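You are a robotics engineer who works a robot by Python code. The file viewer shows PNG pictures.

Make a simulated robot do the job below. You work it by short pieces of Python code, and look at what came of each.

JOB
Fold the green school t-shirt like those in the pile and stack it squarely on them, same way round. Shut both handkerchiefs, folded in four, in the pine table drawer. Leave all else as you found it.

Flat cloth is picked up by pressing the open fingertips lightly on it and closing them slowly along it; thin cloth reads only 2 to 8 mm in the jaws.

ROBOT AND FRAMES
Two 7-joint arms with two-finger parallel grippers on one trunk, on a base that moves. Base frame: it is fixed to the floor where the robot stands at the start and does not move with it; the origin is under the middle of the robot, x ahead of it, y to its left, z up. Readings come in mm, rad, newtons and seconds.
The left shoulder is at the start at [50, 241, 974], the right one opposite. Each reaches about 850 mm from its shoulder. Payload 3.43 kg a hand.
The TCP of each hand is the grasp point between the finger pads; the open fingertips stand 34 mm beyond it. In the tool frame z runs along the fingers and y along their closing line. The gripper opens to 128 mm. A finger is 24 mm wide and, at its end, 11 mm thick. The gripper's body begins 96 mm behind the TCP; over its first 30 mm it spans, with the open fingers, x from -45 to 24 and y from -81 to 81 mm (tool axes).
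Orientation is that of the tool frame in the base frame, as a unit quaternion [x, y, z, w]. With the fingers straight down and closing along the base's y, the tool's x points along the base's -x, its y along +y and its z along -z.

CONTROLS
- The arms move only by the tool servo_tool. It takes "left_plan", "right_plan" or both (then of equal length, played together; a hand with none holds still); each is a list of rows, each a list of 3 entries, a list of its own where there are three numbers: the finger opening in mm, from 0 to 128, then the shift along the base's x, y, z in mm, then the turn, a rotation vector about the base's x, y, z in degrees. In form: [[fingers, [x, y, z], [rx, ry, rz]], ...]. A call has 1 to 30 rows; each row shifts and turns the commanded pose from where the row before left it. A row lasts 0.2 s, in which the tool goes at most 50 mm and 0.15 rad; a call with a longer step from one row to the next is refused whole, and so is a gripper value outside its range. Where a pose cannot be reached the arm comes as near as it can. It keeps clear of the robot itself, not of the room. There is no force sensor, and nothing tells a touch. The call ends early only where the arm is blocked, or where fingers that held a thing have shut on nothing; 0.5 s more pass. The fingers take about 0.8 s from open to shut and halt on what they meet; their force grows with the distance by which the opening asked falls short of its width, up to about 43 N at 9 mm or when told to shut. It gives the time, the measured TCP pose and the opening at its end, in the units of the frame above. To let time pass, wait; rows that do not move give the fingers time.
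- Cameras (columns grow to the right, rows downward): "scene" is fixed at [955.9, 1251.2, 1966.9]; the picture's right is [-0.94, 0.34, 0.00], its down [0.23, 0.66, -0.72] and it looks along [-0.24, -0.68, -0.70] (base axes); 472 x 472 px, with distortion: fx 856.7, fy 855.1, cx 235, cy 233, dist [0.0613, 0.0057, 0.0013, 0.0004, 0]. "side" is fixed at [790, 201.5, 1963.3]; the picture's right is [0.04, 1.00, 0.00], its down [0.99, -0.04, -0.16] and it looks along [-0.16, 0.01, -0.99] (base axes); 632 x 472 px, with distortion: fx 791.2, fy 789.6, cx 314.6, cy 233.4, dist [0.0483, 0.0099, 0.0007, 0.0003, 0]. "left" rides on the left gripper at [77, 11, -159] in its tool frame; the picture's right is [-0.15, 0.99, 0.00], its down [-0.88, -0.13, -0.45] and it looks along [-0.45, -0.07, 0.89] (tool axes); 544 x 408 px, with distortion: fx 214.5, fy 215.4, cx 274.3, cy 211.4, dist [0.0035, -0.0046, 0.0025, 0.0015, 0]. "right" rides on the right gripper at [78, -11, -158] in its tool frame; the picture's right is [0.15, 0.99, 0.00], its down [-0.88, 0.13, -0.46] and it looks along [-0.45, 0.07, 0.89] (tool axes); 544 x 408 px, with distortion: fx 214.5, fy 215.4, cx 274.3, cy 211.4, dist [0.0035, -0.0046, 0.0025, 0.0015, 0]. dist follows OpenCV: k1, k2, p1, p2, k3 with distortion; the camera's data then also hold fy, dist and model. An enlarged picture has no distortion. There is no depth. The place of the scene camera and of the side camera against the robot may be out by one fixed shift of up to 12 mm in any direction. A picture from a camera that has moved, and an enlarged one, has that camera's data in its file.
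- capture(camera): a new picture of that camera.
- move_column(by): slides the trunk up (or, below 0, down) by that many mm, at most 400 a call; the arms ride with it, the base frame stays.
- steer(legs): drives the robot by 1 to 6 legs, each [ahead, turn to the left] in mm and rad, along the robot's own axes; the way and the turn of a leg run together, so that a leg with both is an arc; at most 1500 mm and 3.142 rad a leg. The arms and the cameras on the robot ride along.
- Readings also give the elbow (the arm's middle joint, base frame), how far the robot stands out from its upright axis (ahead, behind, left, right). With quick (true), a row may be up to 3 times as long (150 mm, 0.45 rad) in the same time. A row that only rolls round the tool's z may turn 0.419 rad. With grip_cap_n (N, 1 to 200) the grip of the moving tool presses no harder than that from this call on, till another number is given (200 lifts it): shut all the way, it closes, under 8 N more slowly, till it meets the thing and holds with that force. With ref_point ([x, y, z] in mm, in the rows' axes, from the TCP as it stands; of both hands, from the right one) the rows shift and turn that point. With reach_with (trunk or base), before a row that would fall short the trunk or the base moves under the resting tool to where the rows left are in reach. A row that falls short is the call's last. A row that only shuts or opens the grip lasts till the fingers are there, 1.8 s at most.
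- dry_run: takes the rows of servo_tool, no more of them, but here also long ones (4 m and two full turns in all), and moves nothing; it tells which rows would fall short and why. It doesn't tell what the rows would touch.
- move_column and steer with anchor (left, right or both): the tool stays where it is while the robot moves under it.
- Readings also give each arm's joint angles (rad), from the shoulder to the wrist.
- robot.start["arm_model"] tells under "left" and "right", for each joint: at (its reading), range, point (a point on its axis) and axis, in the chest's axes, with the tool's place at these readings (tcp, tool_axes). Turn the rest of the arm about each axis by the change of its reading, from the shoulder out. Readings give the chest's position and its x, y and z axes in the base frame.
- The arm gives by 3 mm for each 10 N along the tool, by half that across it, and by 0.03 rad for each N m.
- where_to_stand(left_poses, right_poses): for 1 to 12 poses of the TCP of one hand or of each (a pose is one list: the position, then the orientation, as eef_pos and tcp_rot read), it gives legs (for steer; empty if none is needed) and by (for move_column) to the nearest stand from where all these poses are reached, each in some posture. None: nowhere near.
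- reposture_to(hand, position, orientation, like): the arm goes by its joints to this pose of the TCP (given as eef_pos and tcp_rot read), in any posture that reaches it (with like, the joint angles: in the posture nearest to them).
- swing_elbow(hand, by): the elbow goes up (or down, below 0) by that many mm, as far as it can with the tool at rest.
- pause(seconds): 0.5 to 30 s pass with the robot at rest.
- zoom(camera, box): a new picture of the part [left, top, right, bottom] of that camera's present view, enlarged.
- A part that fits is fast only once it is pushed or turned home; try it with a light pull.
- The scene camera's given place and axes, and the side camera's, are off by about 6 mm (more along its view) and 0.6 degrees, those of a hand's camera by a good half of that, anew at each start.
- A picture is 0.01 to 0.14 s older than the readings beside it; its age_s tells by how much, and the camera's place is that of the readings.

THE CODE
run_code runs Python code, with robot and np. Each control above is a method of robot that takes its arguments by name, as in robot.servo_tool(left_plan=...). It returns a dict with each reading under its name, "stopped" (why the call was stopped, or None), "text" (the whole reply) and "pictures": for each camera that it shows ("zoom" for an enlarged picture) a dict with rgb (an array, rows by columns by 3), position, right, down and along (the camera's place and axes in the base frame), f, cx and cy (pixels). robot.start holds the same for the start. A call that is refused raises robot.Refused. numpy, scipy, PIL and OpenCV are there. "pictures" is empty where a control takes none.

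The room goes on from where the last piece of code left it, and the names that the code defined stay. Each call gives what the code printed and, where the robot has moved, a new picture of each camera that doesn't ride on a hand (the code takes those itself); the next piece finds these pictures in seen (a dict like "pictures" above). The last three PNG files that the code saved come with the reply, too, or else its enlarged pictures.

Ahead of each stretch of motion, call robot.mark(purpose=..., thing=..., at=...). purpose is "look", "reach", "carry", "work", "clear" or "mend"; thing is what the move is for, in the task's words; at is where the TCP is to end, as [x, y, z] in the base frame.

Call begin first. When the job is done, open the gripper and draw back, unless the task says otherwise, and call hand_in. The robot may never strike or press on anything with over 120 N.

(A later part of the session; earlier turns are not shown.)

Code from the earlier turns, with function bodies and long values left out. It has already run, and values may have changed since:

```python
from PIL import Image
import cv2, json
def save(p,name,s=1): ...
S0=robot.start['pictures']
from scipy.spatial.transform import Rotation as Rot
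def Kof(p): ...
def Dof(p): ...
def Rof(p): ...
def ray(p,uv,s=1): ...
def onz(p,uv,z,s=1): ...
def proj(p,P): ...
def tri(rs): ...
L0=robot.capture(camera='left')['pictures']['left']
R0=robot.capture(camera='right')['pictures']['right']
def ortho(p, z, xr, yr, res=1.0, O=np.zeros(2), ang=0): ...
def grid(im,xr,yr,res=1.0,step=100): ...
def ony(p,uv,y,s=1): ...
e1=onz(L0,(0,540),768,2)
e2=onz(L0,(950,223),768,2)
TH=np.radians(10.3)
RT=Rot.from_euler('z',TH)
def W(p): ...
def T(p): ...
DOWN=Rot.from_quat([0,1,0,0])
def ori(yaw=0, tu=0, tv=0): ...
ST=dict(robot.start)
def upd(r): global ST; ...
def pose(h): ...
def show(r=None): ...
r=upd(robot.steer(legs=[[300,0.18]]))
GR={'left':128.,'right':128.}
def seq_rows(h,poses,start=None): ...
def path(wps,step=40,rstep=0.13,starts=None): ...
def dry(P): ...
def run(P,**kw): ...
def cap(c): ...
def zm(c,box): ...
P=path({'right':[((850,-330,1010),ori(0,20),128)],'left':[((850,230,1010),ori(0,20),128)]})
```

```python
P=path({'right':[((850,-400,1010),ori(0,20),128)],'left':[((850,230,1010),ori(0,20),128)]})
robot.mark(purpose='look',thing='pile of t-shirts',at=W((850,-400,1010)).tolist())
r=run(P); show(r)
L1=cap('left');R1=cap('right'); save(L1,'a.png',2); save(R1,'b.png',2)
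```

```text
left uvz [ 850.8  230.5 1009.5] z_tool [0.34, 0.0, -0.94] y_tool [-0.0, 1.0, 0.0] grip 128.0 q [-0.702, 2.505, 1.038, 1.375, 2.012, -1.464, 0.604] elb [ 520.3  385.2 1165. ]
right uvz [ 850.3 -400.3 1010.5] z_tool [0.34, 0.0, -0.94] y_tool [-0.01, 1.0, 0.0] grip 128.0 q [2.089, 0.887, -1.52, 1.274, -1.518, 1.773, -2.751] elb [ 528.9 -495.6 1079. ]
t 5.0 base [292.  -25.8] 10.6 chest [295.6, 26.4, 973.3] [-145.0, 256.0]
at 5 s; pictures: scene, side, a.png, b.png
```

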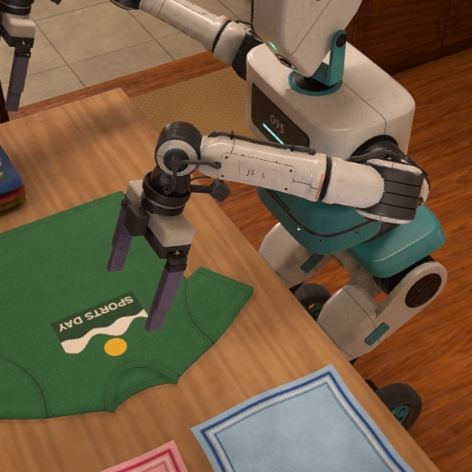

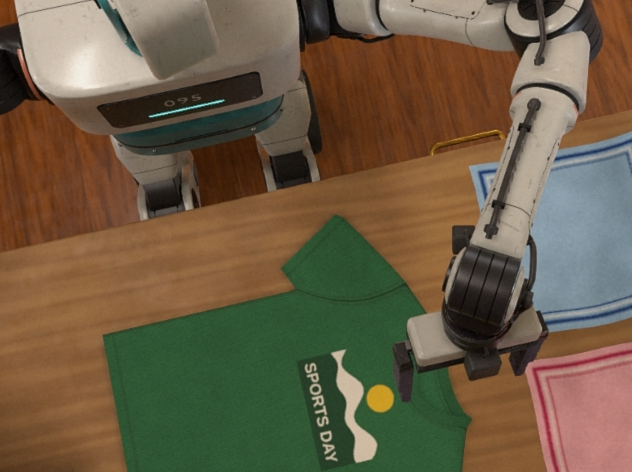

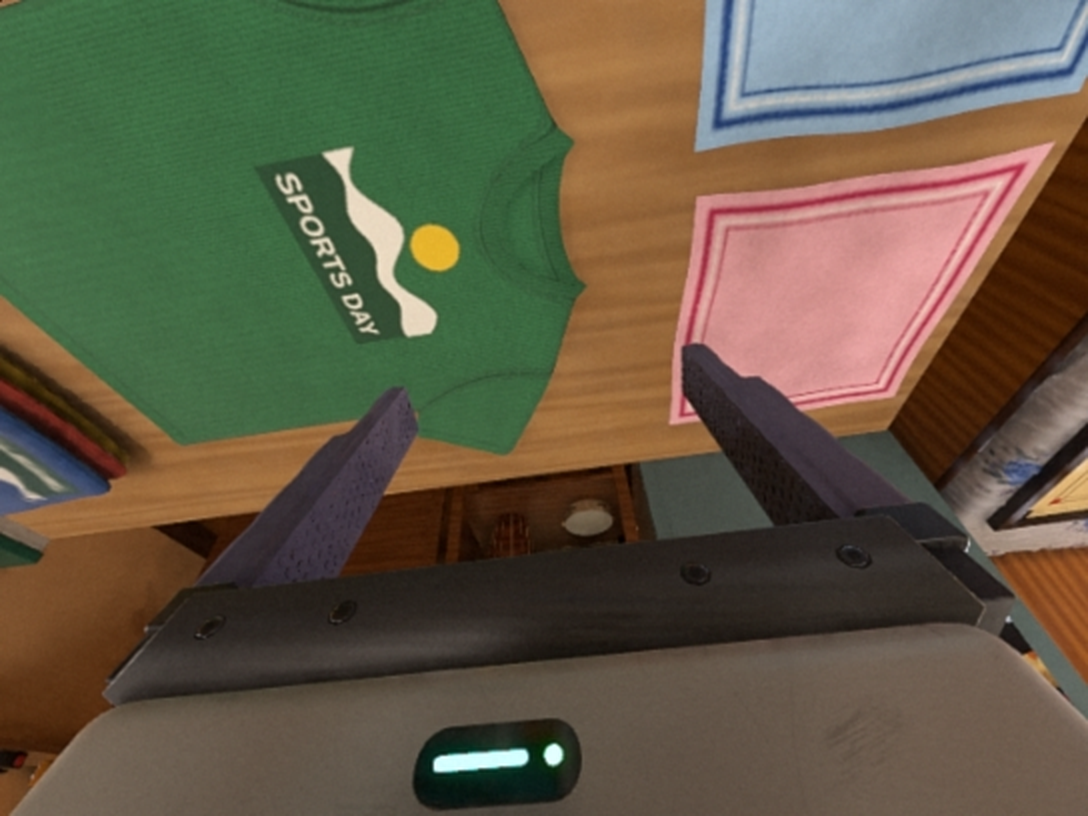

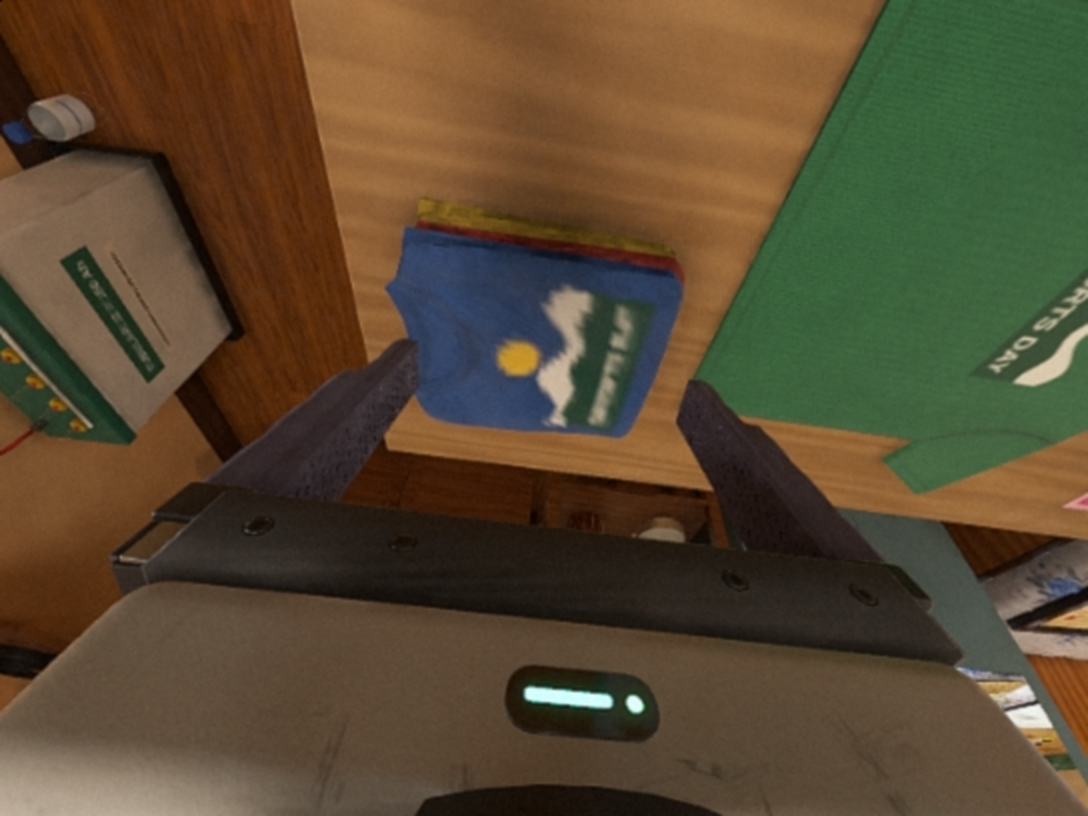

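```python
RZ1=zm('right',(180,80,360,240)); save(RZ1,'a.png',2); print(RZ1['rgb'].shape)
def tortho(p,z,ur,vr,res=1.0,step=50): return grid(ortho(p,z,ur,vr,res,ang=TH),ur,vr,res,step)
ur=(500,1300);vr=(-650,700)
Image.fromarray(tortho(L1,768,ur,vr,1.0,100)).save('b.png')
Image.fromarray(tortho(R1,768,ur,vr,1.0,100)).save('c.png')
SD1=cap('side');SC1=cap('scene')
for nm,a,b in [('print corner DAY',(357,344),(974,376)),('far sleeve up',(507,454),(917,494)),('pink far',(669,423),(1063,506))]:
    X,e=tri([ray(L1,a,2),ray(R1,b,2)]); print(nm,T(X),np.array(e))
for nm,a,b in [('sun',(435,247),(289,867)),('colL',(574,144),(444,959)),('colR',(585,288),(286,1030)),('b2',(695,151),(477,1072)),('p1',(695,197),(432,1100))]:
    X,e=tri([ray(L1,a,2),ray(S0['scene'],b,2.5)]); print(nm,T(X),np.array(e))
```

```text
(410, 544, 3)
print corner DAY [951.1  38.3 779. ] [1.7 1.7]
far sleeve up [1153.2  144.8  773.5] [1.8 1.8]
pink far [1137.9  355.2  771. ] [0.8 0.8]
sun [875.2 141.5 775.5] [1.8 1.8]
colL [817.7 264.9 776.4] [0.5 0.5]
colR [932.7 263.8 776.7] [0.9 0.9]
b2 [837.6 353.  773.3] [1.8 1.8]
p1 [871.5 356.7 772.2] [2.3 2.3]
at 5 s; pictures: a.png, b.png, c.png
```

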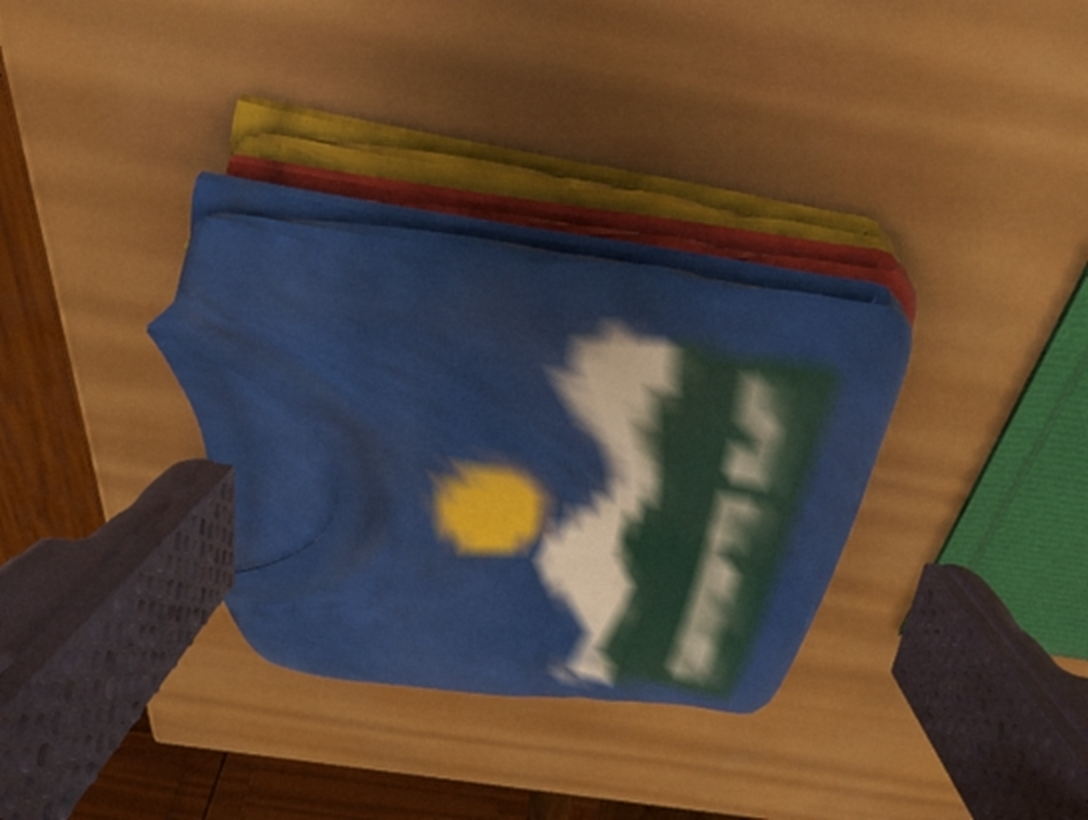

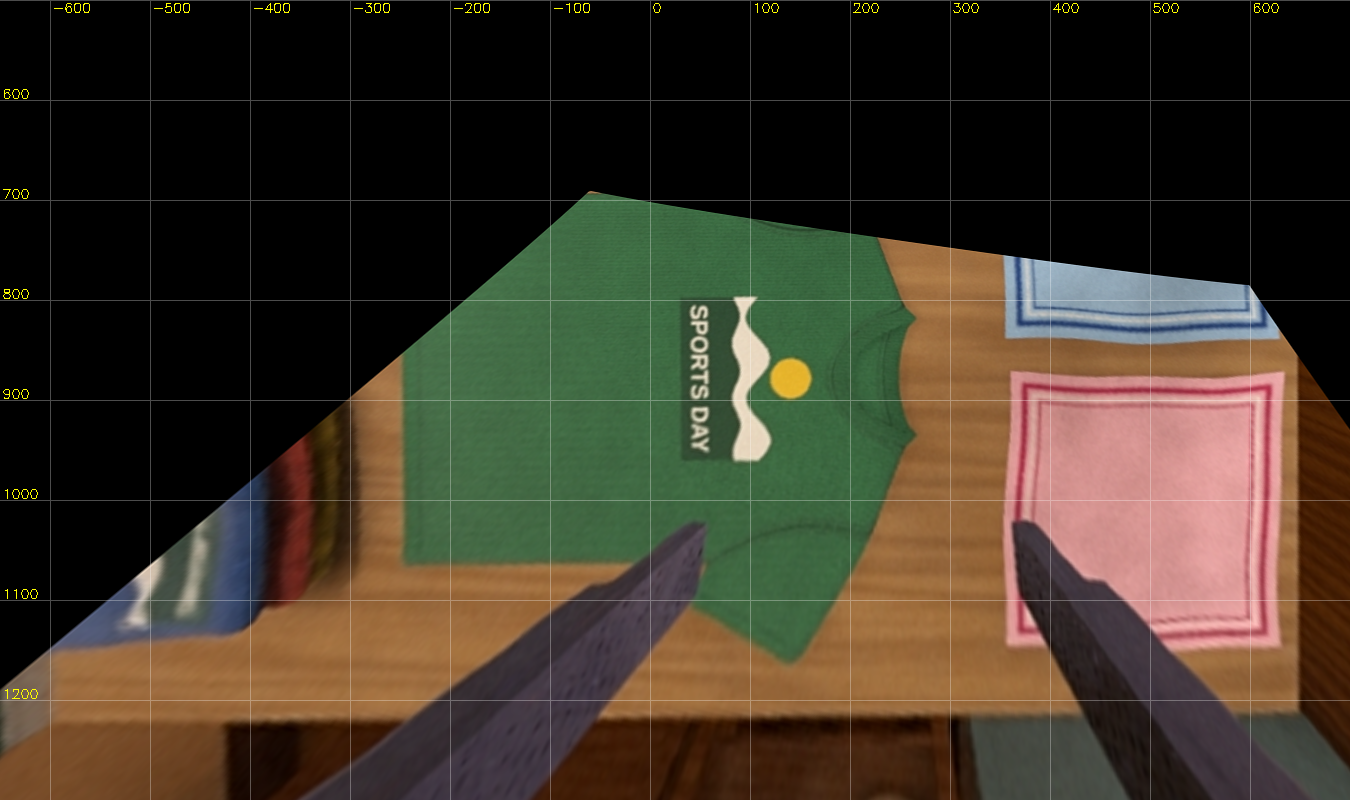

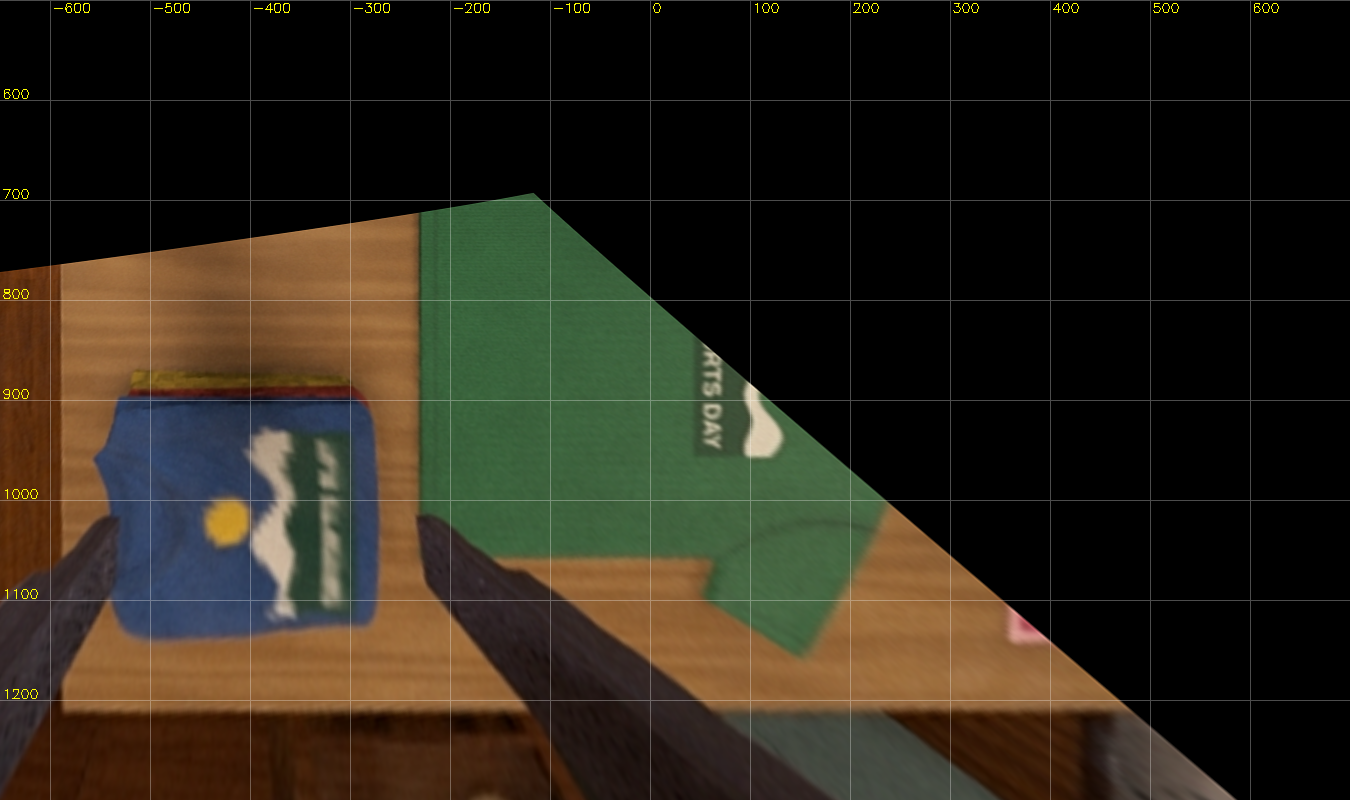

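```python
z=zm('right',(350,60,440,128)); save(z,'a.png',2)
z=zm('left',(225,50,325,160)); save(z,'b.png',2)
z=zm('scene',(90,350,190,430)); save(z,'c.png',2)
```

```text
at 5 s; pictures: a.png, b.png, c.png
```

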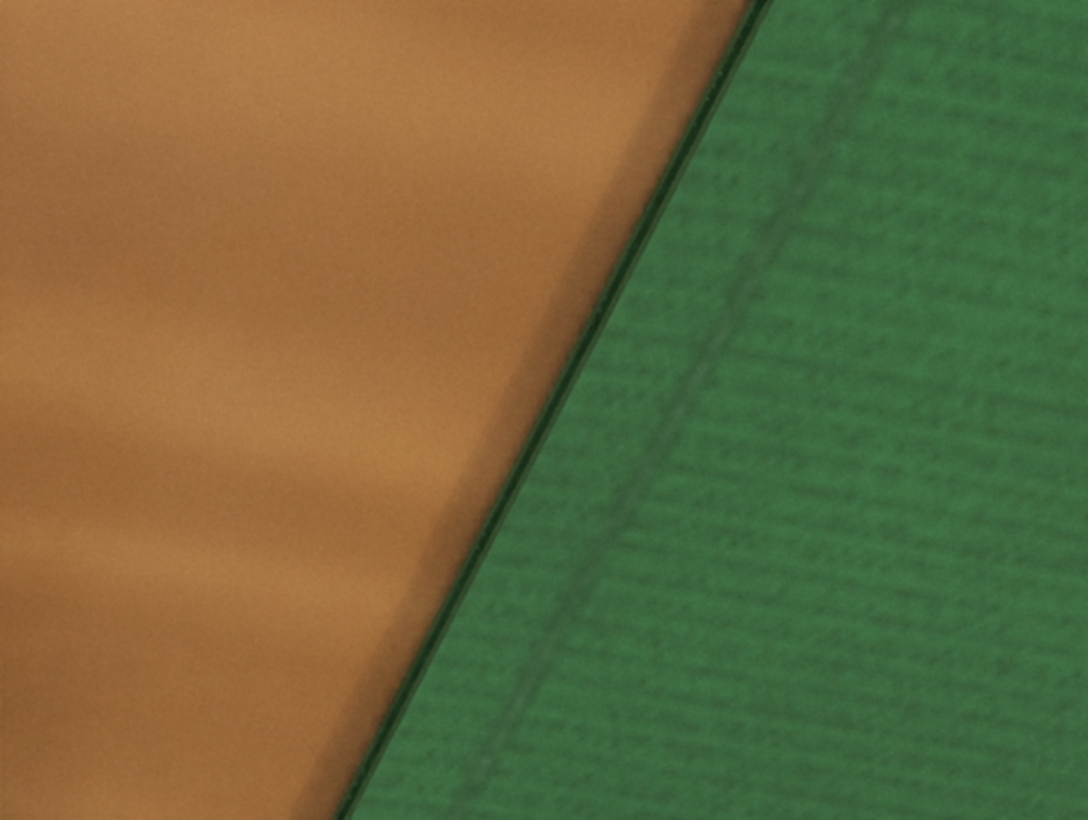

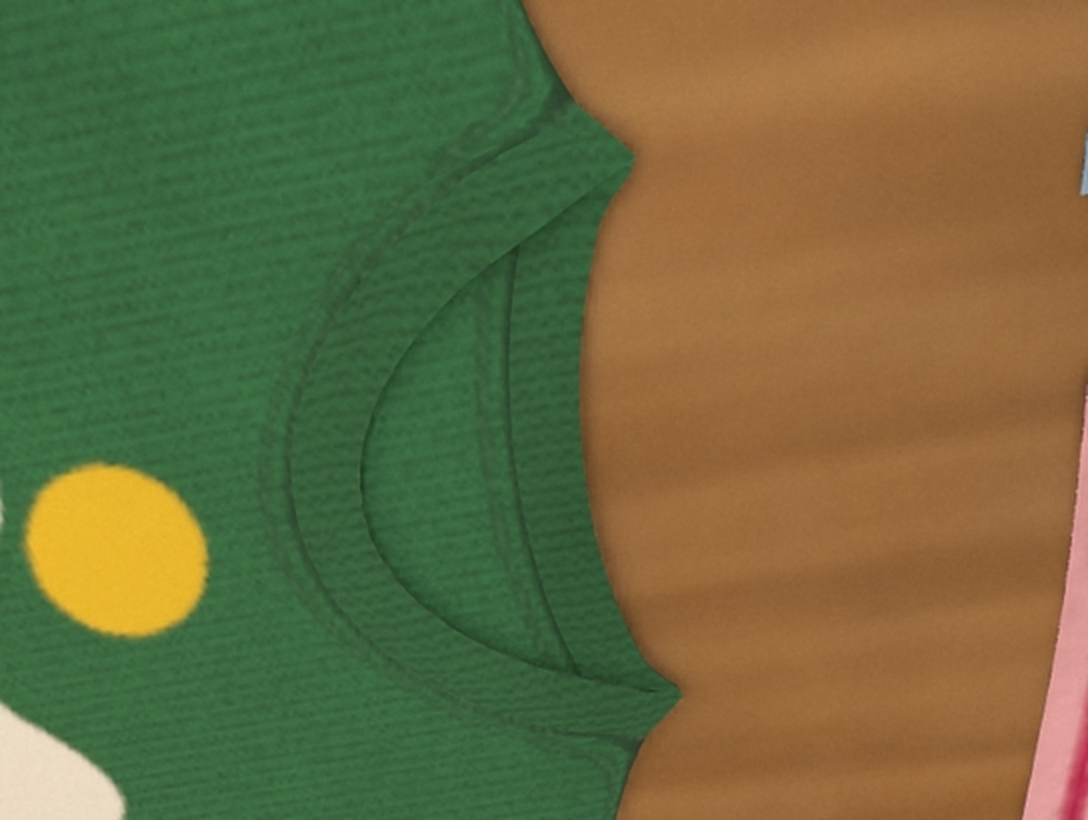

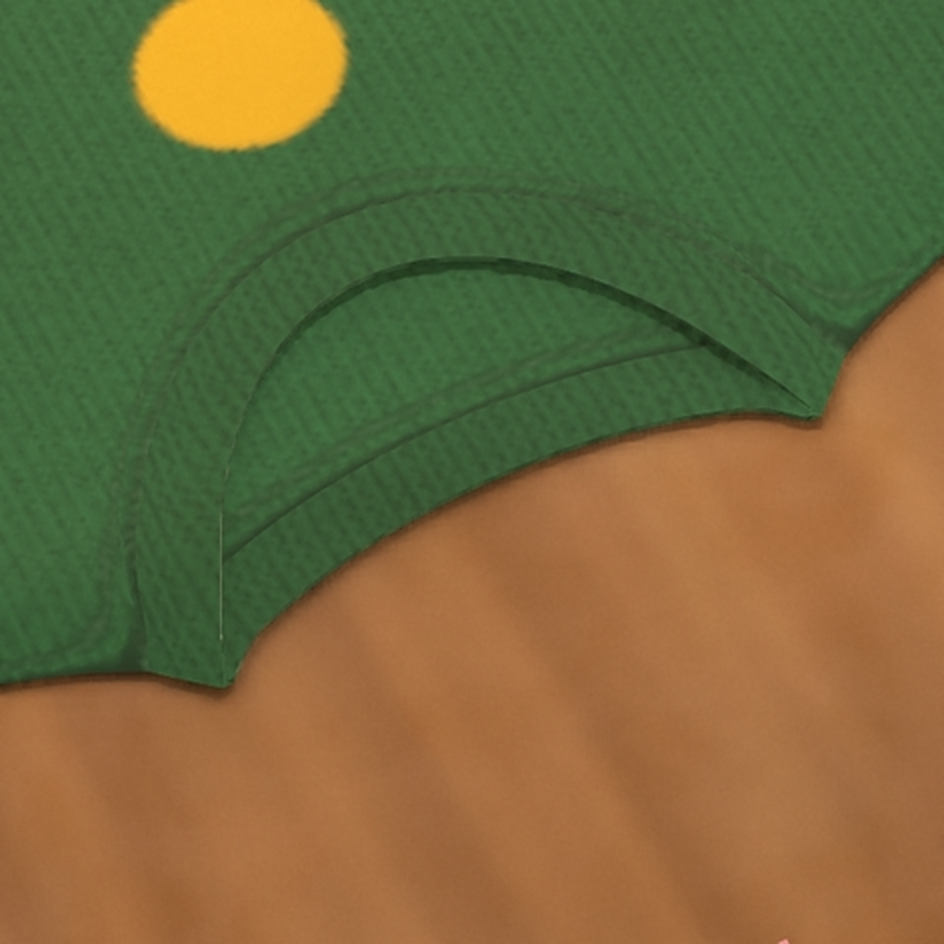

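```python
for nm,uv in [('box1',(165,155)),('box2',(243,333)),('bottle',(90,115)),('skirt1',(20,100)),('skirt2',(240,450))]:
    print(nm,T(onz(R1,uv,0,2)))
for nm,uv in [('dark1',(1043,160)),('dark2',(985,500)),('dark3',(1065,105))]:
    print(nm,T(onz(L0,uv,0,2)),T(onz(L0,uv,700,2)))
SZ=zm('scene',(0,140,78,218))
for nm,a,b in [('top corner',(262,482),(905,320)),('print corner',(132,445),(843,372)),('bottom',(325,728),(880,220))]:
    X,e=tri([ray(SZ,a,2),ray(RZ1,b,2)]); print(nm,T(X),np.array(e))
LZ=zm('left',(0,160,100,280)); save(LZ,'a.png',2)
Image.fromarray(tortho(RZ1,828,(820,1140),(-600,-230),0.4,50)).save('b.png')
ims=[ortho(p,0,(-300,1900),(-1700,1300),2.5,ang=TH) for p in (R0,R1,S0['scene'])]
Image.fromarray(np.vstack([grid(i,(-300,1900),(-1700,1300),2.5,200)[:, :] for i in ims[:2]])).save('c.png')
```

```text
box1 [ 1173.2 -1352.3     0. ]
box2 [ 1700.6 -1358.2     0. ]
bottle [ 1109.  -1491.4     0. ]
skirt1 [ 1098.2 -1643.6     0. ]
skirt2 [ 2370.6 -1615.      0. ]
dark1 [ 694.4 1447.2    0. ] [526.  772.5 700. ]
dark2 [1691.8 1428.     0. ] [907.3 765.1 700. ]
dark3 [ 594.6 1478.     0. ] [487.9 784.2 700. ]
top corner [ 877.1 -305.1  830.5] [0.1 0.1]
print corner [ 894.  -319.   835.6] [0.1 0.1]
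bottom [ 874.6 -306.   772.9] [1.1 1.1]
at 5 s; pictures: a.png, b.png, c.png
```

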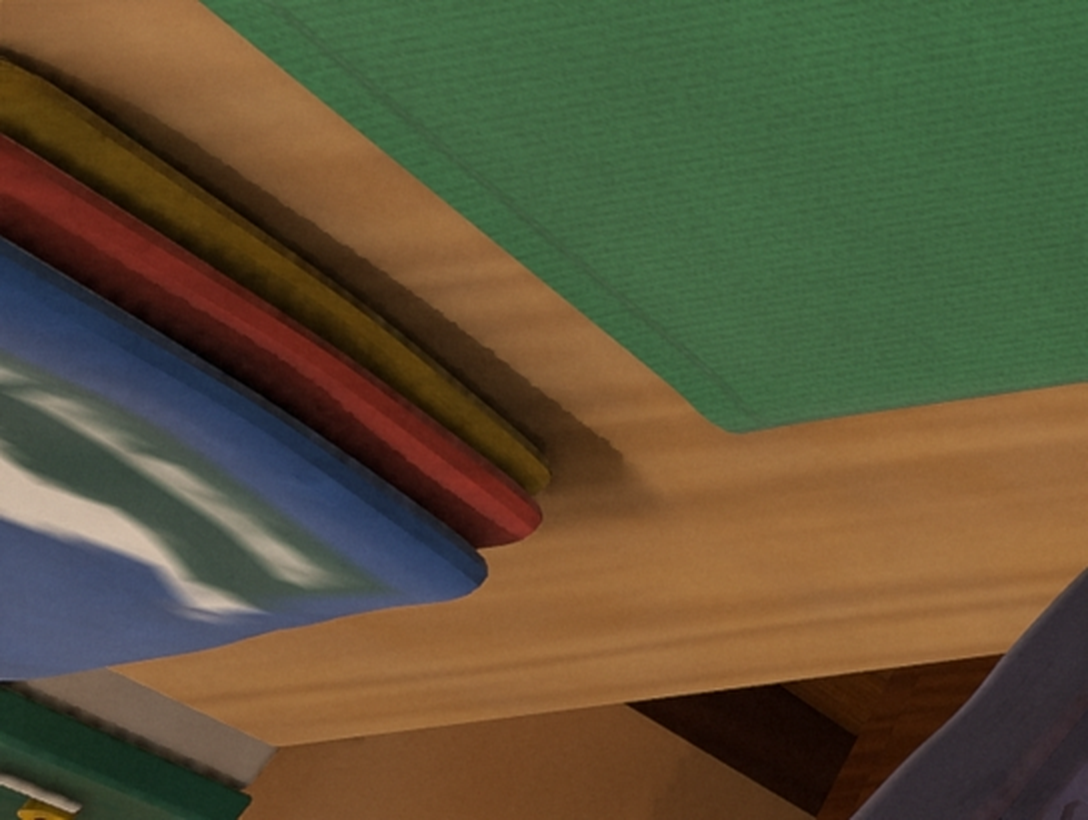

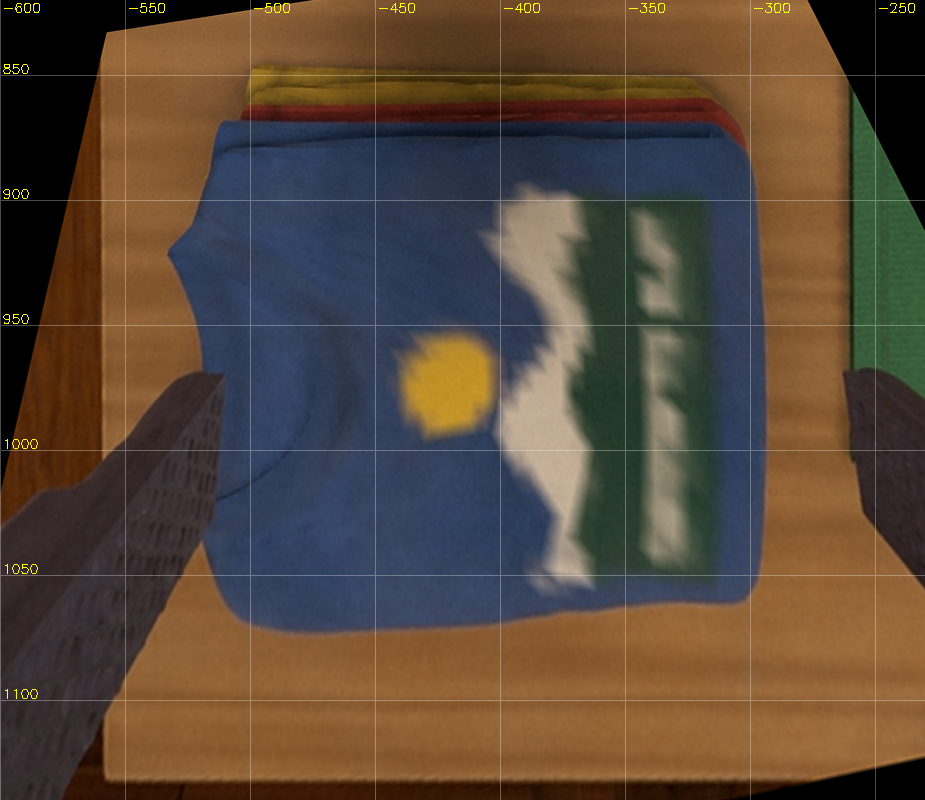

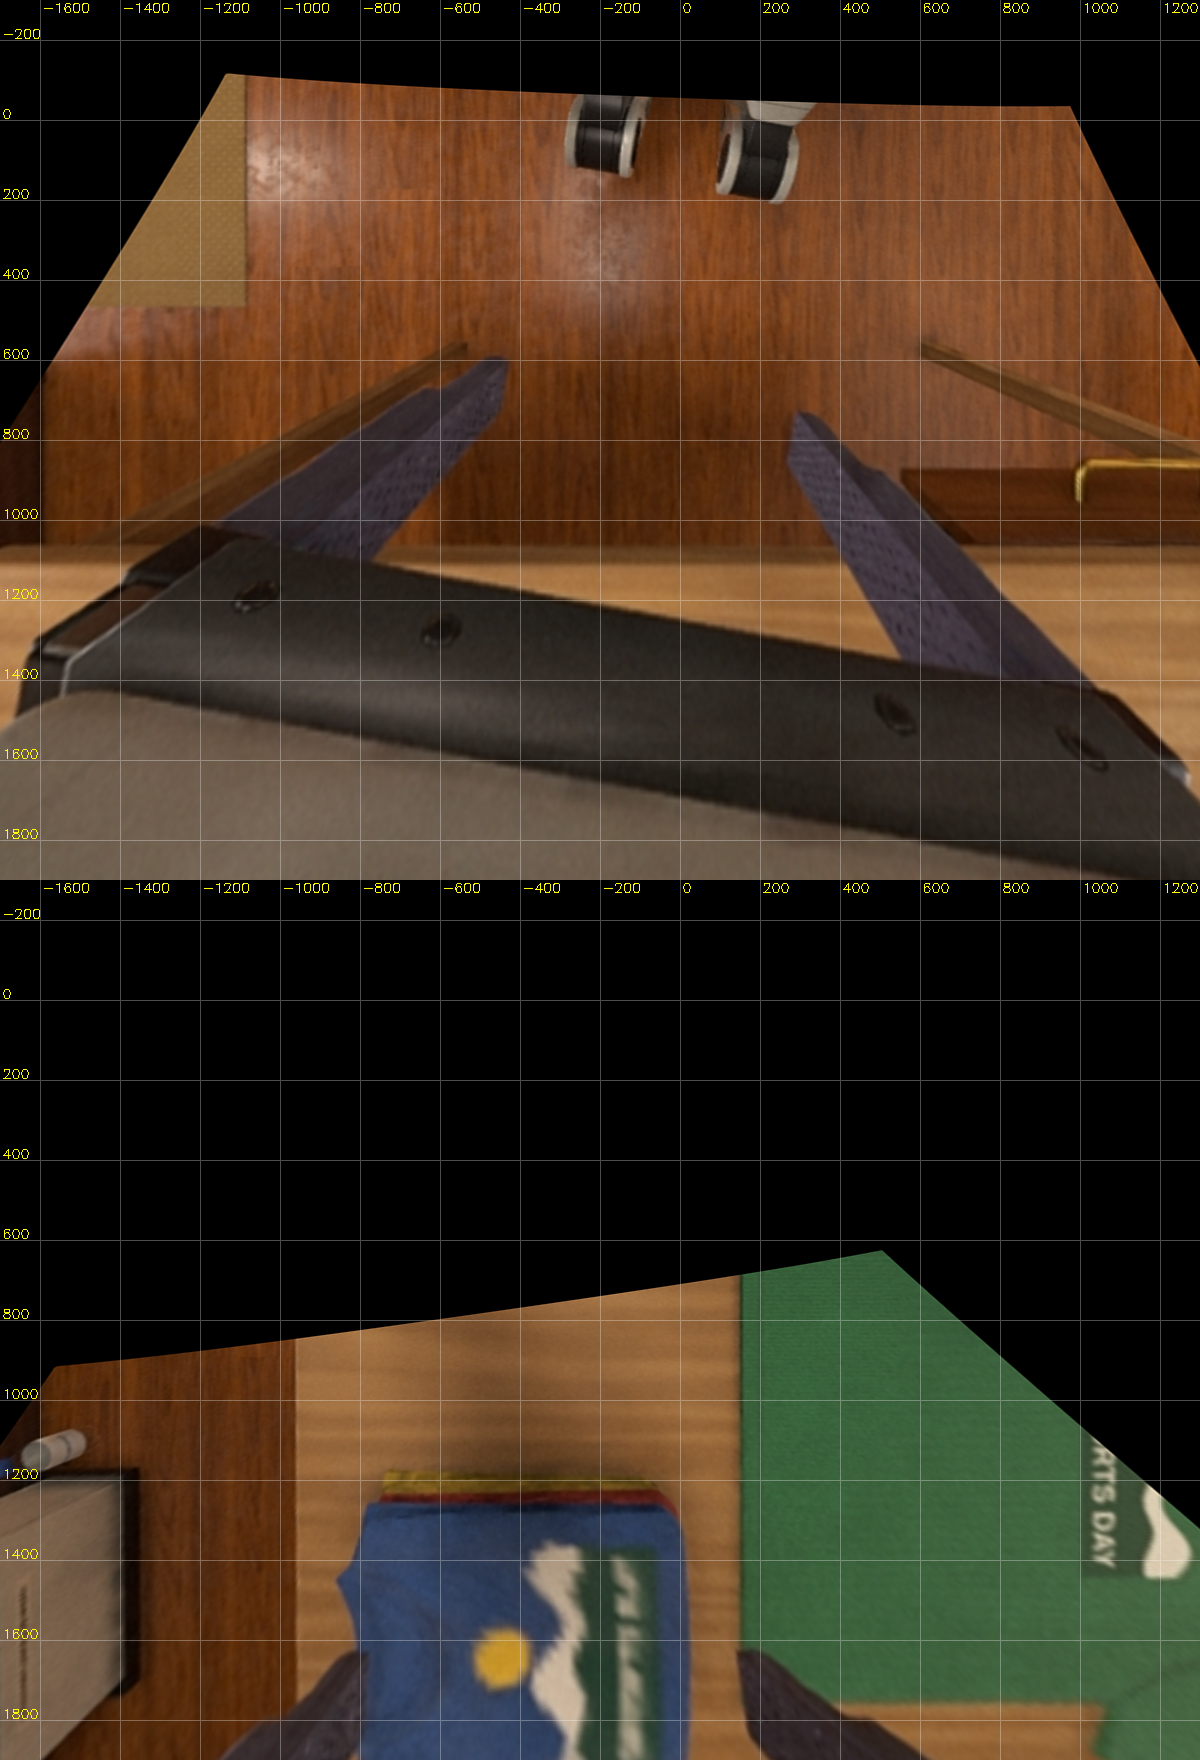

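```python
from scipy.optimize import least_squares
def hires(cam,z,ur,vr,res=0.5,nx=3,ny=3,fix=lambda p:p):
    H,Wd={'left':(408,544),'right':(408,544),'scene':(472,472),'side':(472,632)}[cam]
    out=None
    base=fix(cap(cam)); cs=np.array([W((u,v,z)) for u in np.linspace(*ur,9) for v in np.linspace(*vr,9)])
    ok=((cs-base['position'])@base['along'])>30
    uv=proj(base,cs[ok]); l,t=np.clip(uv.min(0)-4,0,[Wd,H]); r_,b=np.clip(uv.max(0)+4,0,[Wd,H])
    out=ortho(base,z,ur,vr,res,ang=TH)
    for i in range(nx):
        for j in range(ny):
            box=[max(0,l+(r_-l)*i/nx-4),max(0,t+(b-t)*j/ny-4),min(Wd,l+(r_-l)*(i+1)/nx+4),min(H,t+(b-t)*(j+1)/ny+4)]
            p=fix(zm(cam,box)); o=ortho(p,z,ur,vr,res,ang=TH)
            m=cv2.erode((o.sum(2)>0).astype(np.uint8),np.ones((7,7),np.uint8))>0
            out[m]=o[m]
    return out
ur=(540,1200);vr=(-300,650);Z0=773
OR={c:hires(c,Z0,ur,vr,1.0) for c in('left','right','scene','side')}
CAM={'left':L1,'right':R1,'scene':SC1,'side':SD1}
OR['scene0']=ortho(S0['scene'],Z0,ur,vr,1.0,ang=TH); OR['side0']=ortho(S0['side'],Z0,ur,vr,1.0,ang=TH)
OR['L0']=ortho(L0,Z0,ur,vr,1.0,ang=TH); OR['R0']=ortho(R0,Z0,ur,vr,1.0,ang=TH)
CAM.update(scene0=S0['scene'],side0=S0['side'],L0=L0,R0=R0)
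im=np.vstack([np.hstack([OR['left'],OR['right']]),np.hstack([OR['scene'],OR['side']])])
Image.fromarray(im).save('a.png')
```

```text
at 5 s; pictures: a.png
```

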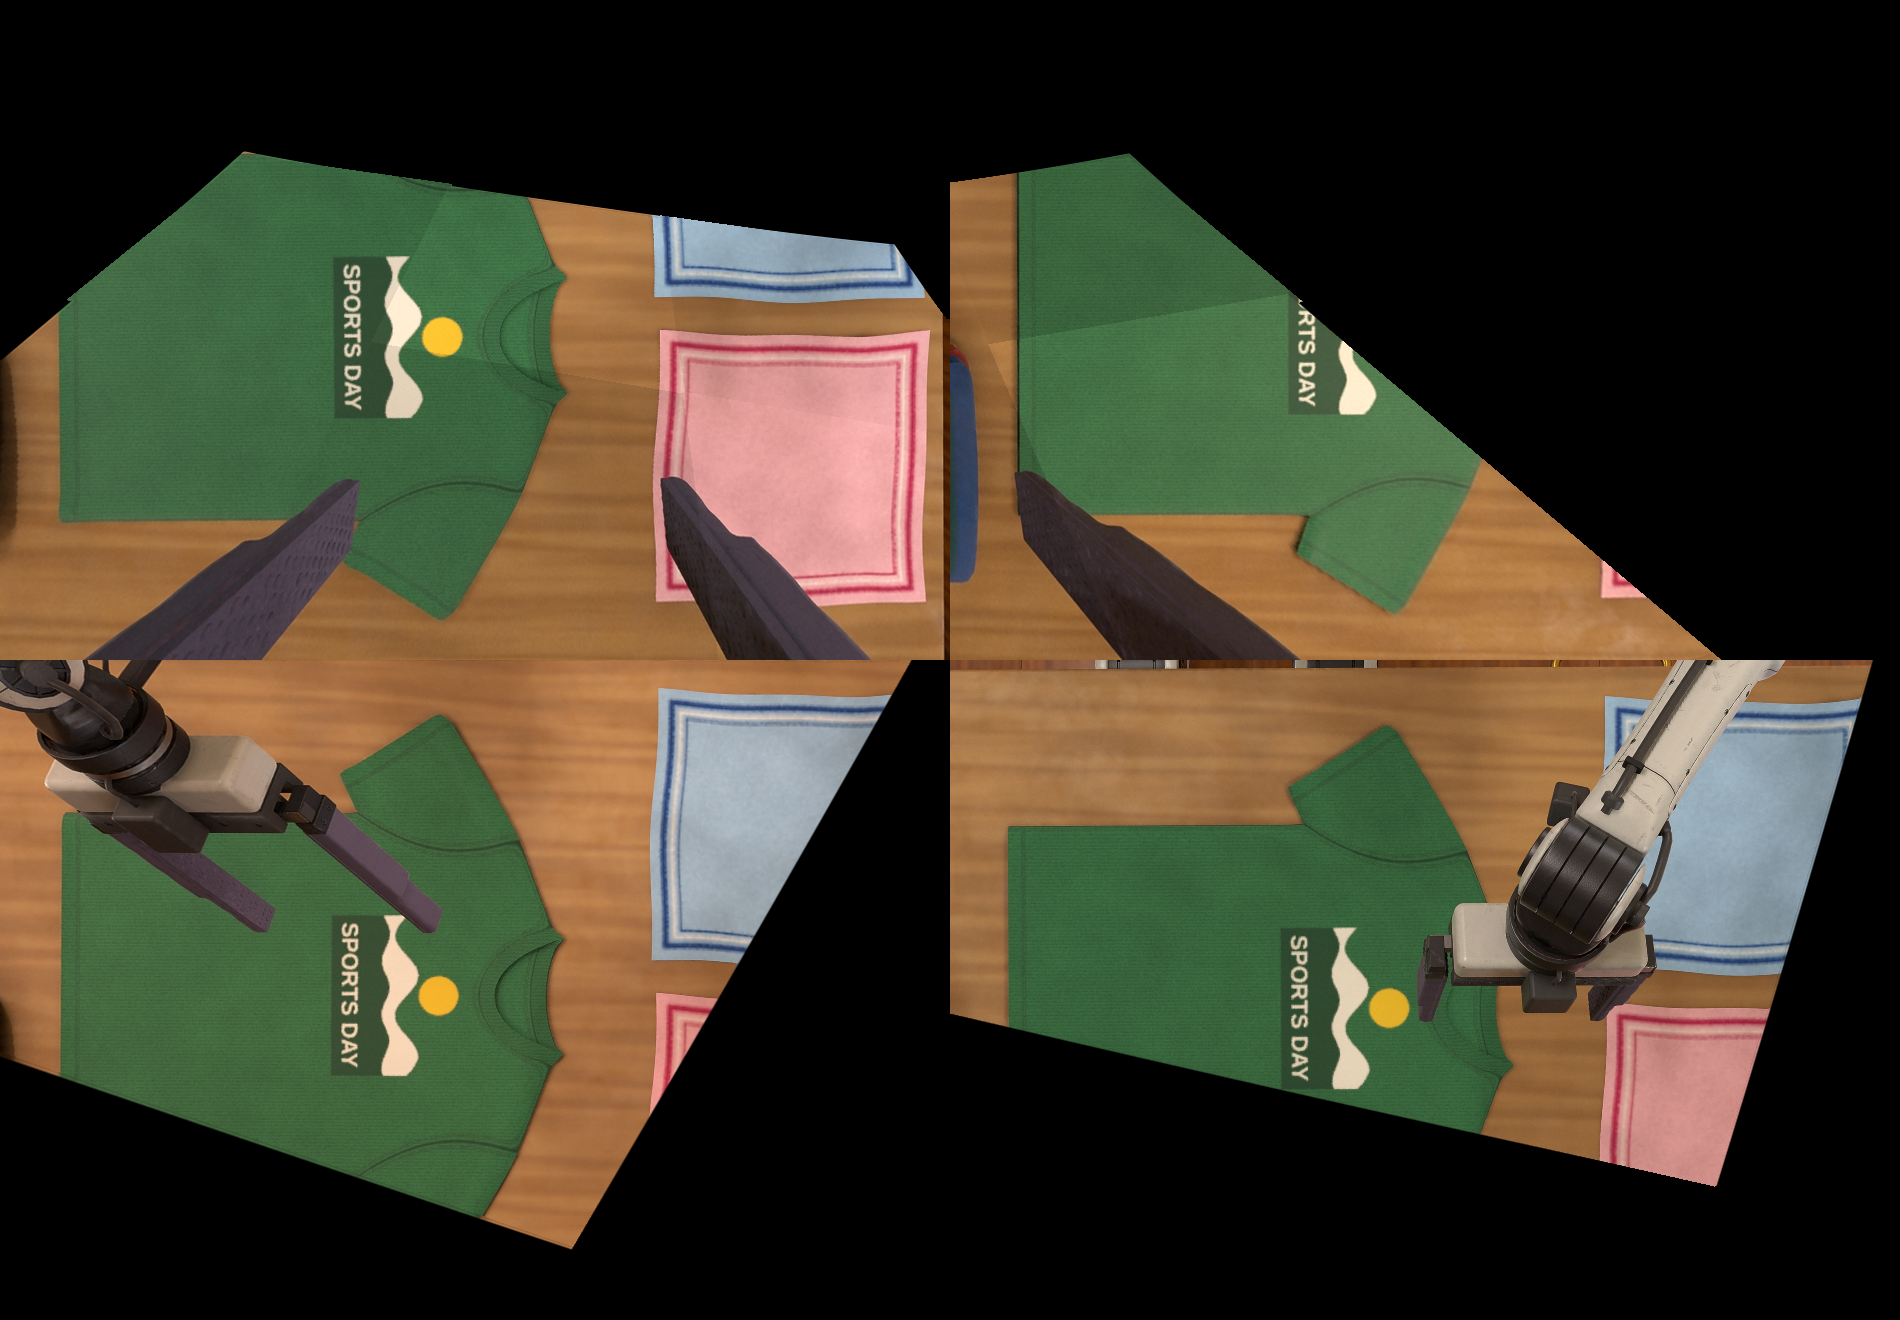

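```python
F={ # name:(ref view,(u,v),dz,[views])
'pr1':('scene',(800,38),3,['left','side','scene']),
'pr2':('left',(950,42),3,['left','right','side','scene']),
'wave':('left',(945,103),3,['left','right','side','scene']),
'sun':('scene',(876,139),3,['left','side','scene']),
'colL':('scene',(819,260),2,['left','side0','scene']),
'colR':('scene',(935,260),2,['left','side','scene']),
'hemN':('scene0',(694,-237),2,['scene0','side']),
'slvN':('scene',(597,140),2,['scene','side','L0']),
'slvN2':('scene',(655,43),2,['scene','side']),
'slvF':('left',(1156,143),2,['left','right']),
'b1':('scene',(576,366),0,['scene','side','L0','R0']),
'b2':('scene',(831,361),0,['scene','side0','left']),
'p1':('scene',(881,365),0,['scene','side0','left']),
'p2':('left',(1138,359),0,['left','right']),
}
def feat(im): 
    x=im.astype(np.float32); return cv2.GaussianBlur(x,(0,0),1.0)
OBS=[]
for k,(ref,(u,v),dz,views) in F.items():
    r0,c0=int(u-ur[0]),int(v-vr[0]); h=13 if k!='sun' else 24
    if k=='p2': h=9
    tp=feat(OR[ref])[r0-h:r0+h+1,c0-h:c0+h+1]; s=''
    for w in views:
        S=20; a=max(0,r0-h-S); b=max(0,c0-h-S)
        win=feat(OR[w])[a:r0+h+S+1,b:c0+h+S+1]
        m=cv2.matchTemplate(win,tp,cv2.TM_CCOEFF_NORMED); _,mx,_,(x,y)=cv2.minMaxLoc(m)
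        dx=dy=0
        if 0<x<m.shape[1]-1 and 0<y<m.shape[0]-1:
            dx=0.5*(m[y,x-1]-m[y,x+1])/(m[y,x-1]-2*m[y,x]+m[y,x+1]); dy=0.5*(m[y-1,x]-m[y+1,x])/(m[y-1,x]-2*m[y,x]+m[y+1,x])
        uu=ur[0]+a+y+dy+h; vv=vr[0]+b+x+dx+h; s+=f' {w}:({uu:.1f},{vv:.1f},{mx:.2f})'
        if mx>0.8:
            p=CAM[w]; d=W((uu,vv,Z0))-p['position']; OBS.append((k,w,Rof(p)@d/np.linalg.norm(d),dz))
    print(k,s)
PHY={'left':0,'L0':0,'right':1,'R0':1,'scene':2,'scene0':2,'side':3,'side0':3}
names=list(F)
def camfix(p,x):
    R=Rof(p); return p['position']+R.T@x[:3], Rot.from_rotvec(x[3:]).as_matrix()@R
def res(x):
    c=x[:24].reshape(4,6); z=x[24]; pts=x[25:].reshape(-1,2); r=[]
    for k,w,d,dz in OBS:
        o,R=camfix(CAM[w],c[PHY[w]]*[1,1,1,1e-3,1e-3,1e-3]); dd=R.T@d; X=o+dd*(z+dz-o[2])/dd[2]
        r+=list((T(X)[:2]-pts[names.index(k)])/0.8)
    sg=np.array([[2,2,2,4,4,4]]*2+[[6,6,7,7,7,7]]*2); r+=list((c/sg).ravel())
    return np.array(r)
x0=np.r_[np.zeros(24),770,np.array([F[k][1] for k in names],float).ravel()]
sol=least_squares(res,x0,loss='soft_l1'); cov=np.linalg.inv(sol.jac.T@sol.jac)
print(sol.x[:24].reshape(4,6),'z',sol.x[24],'+-',cov[24,24]**.5,'rms',np.sqrt(np.mean(sol.fun[:-24]**2))*0.8)
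print(dict(zip(names,sol.x[25:].reshape(-1,2).round(1).tolist())))
CF=dict(zip(['left','right','scene','side'],sol.x[:24].reshape(4,6)*[1,1,1,1e-3,1e-3,1e-3]))
def fixp(p,c):
    o,R=camfix(p,CF[c]); q=dict(p); q['position']=o; q['right'],q['down'],q['along']=R; return q
```

```text
pr1  left:(801.5,39.7,0.99) side:(812.7,36.9,1.00) scene:(800.0,38.0,1.00)
pr2  left:(950.0,42.0,1.00) right:(946.3,45.8,0.99) side:(960.6,39.5,0.80) scene:(947.4,38.4,0.98)
wave  left:(945.1,103.1,1.00) right:(941.4,106.9,0.99) side:(956.1,100.0,1.00) scene:(942.9,98.9,1.00)
sun  left:(877.0,142.7,0.99) side:(888.3,139.6,0.99) scene:(876.0,139.0,1.00)
colL  left:(816.7,261.9,0.98) side0:(828.4,257.0,0.98) scene:(819.0,260.0,1.00)
colR  left:(932.4,263.4,0.98) side:(945.5,259.5,0.99) scene:(935.0,260.0,1.00)
hemN  scene0:(694.0,-237.0,1.00) side:(706.7,-241.1,0.99)
slvN  scene:(597.0,140.0,1.00) side:(608.2,136.9,0.99) L0:(601.8,146.3,0.69)
slvN2  scene:(655.0,43.0,1.00) side:(668.6,39.8,0.98)
slvF  left:(1156.0,143.0,1.00) right:(1149.4,144.6,0.98)
b1  scene:(576.0,366.0,1.00) side:(584.0,362.7,0.99) L0:(572.7,368.2,0.98) R0:(570.2,366.9,0.98)
b2  scene:(831.0,361.0,1.00) side0:(839.9,360.1,0.99) left:(827.8,363.8,0.99)
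p1  scene:(881.0,365.0,1.00) side0:(890.1,365.0,0.99) left:(877.9,368.6,0.98)
p2  left:(1138.0,359.0,1.00) right:(1134.2,354.5,0.99)
[[-0.5  0.2  0.5 -1.9  1.4 -4. ]
 [-0.1  0.7 -0.1  1.4  0.9 -1.2]
 [ 5.8  0.9 -2.  -1.   2.3  3.9]
 [ 1.4 -4.1  5.  -7.6 -0.7 -3.2]] z 773.0156681840916 +- 2.12476724059914 rms 0.41922632956508904
{'pr1': [799.5, 41.9], 'pr2': [946.5, 43.5], 'wave': [941.9, 104.0], 'sun': [874.8, 143.5], 'colL': [816.1, 261.8], 'colR': [932.1, 263.0], 'hemN': [693.5, -234.5], 'slvN': [595.7, 142.0], 'slvN2': [654.9, 45.2], 'slvF': [1150.9, 143.0], 'b1': [572.3, 367.3], 'b2': [827.8, 363.5], 'p1': [877.9, 368.0], 'p2': [1137.6, 357.4]}
at 5 s; pictures: none, as the robot has not moved
```

```python
def cap(c): return fixp(robot.capture(camera=c)['pictures'][c],c)
def zm(c,box): return fixp(robot.zoom(camera=c,box=[int(b) for b in box])['pictures']['zoom'],c)
def hires(cam,z,ur,vr,res=0.5,nx=2,ny=2):
    H,Wd={'left':(408,544),'right':(408,544),'scene':(472,472),'side':(472,632)}[cam]
    base=cap(cam); cs=np.array([W((u,v,z)) for u in np.linspace(*ur,9) for v in np.linspace(*vr,9)])
    c=(cs-base['position'])@Rof(base).T; ok=(c[:,2]>30)&(np.hypot(c[:,0],c[:,1])<2*c[:,2])
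    out=ortho(base,z,ur,vr,res,ang=TH)
    if ok.sum()<2: return out
    uv=proj(base,cs[ok]); l,t=np.clip(uv.min(0)-8,0,[Wd,H]); r_,b=np.clip(uv.max(0)+8,0,[Wd,H])
    if r_-l<20 or b-t<20: return out
    for i in range(nx):
        for j in range(ny):
            box=[max(0,l+(r_-l)*i/nx-4),max(0,t+(b-t)*j/ny-4),min(Wd,l+(r_-l)*(i+1)/nx+4),min(H,t+(b-t)*(j+1)/ny+4)]
            p=zm(cam,box); o=ortho(p,z,ur,vr,res,ang=TH)
            m=cv2.erode((o.sum(2)>0).astype(np.uint8),np.ones((7,7),np.uint8))>0
            out[m]=o[m]
    return out
def wp(p,R): return list(W(p).round(1))+list(R.as_quat().round(4))
# my own arm model, for planning
AM=robot.start['arm_model']
def fk(h,q):
    m=AM[h]; R=np.eye(3); t=np.zeros(3); pts=[]
    for i in range(7):
        a=np.array(m['axis'][i]); a=a/np.linalg.norm(a); p=np.array(m['point'][i]); pts.append(R@p+t)
        Ri=Rot.from_rotvec(a*(q[i]-m['at'][i])).as_matrix(); t=t+R@(p-Ri@p); R=R@Ri
    return R@np.array(m['tcp'])+t, R@np.array(m['tool_axes']).T, np.array(pts)
for q4 in (0.035,0.2,0.4,0.6,0.8,1.0):
    q=np.array(AM['left']['at']); q[3]=q4; _,_,pp=fk('left',q); print(q4,np.linalg.norm(pp[5]-pp[1]))
ZT=772
L=[wp((970,222,ZT+34),ori(-90)),wp((1020,222,ZT+430),ori(-90,45)),wp((640,222,ZT+34),ori(-90,20))]
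Rr=[wp((970,-221,ZT+34),ori(-90)),wp((1020,-221,ZT+430),ori(-90,45)),wp((640,-221,ZT+34),ori(-90,20))]
print(robot.where_to_stand(left_poses=L,right_poses=Rr)['text'])
print('teal front',[T(onz(fixp(SD1,'side'),(200,143),z)) for z in (750,800,850)])
z=zm('side',(90,60,340,240)); save(z,'a.png',1.5); z=zm('scene',(230,100,472,350)); save(z,'b.png',2)
```

```text
0.035 610.5838860826831
0.2 610.9305731370812
0.4 605.7826493576788
0.6 594.5836316936947
0.8 577.4455148021719
1.0 554.5397019239753
legs: None
by: None
teal front [array([428.5, -38.4, 750. ]), array([444.2, -34.3, 800. ]), array([459.9, -30.3, 850. ])]
at 5 s; pictures: scene, side, a.png, b.png
```

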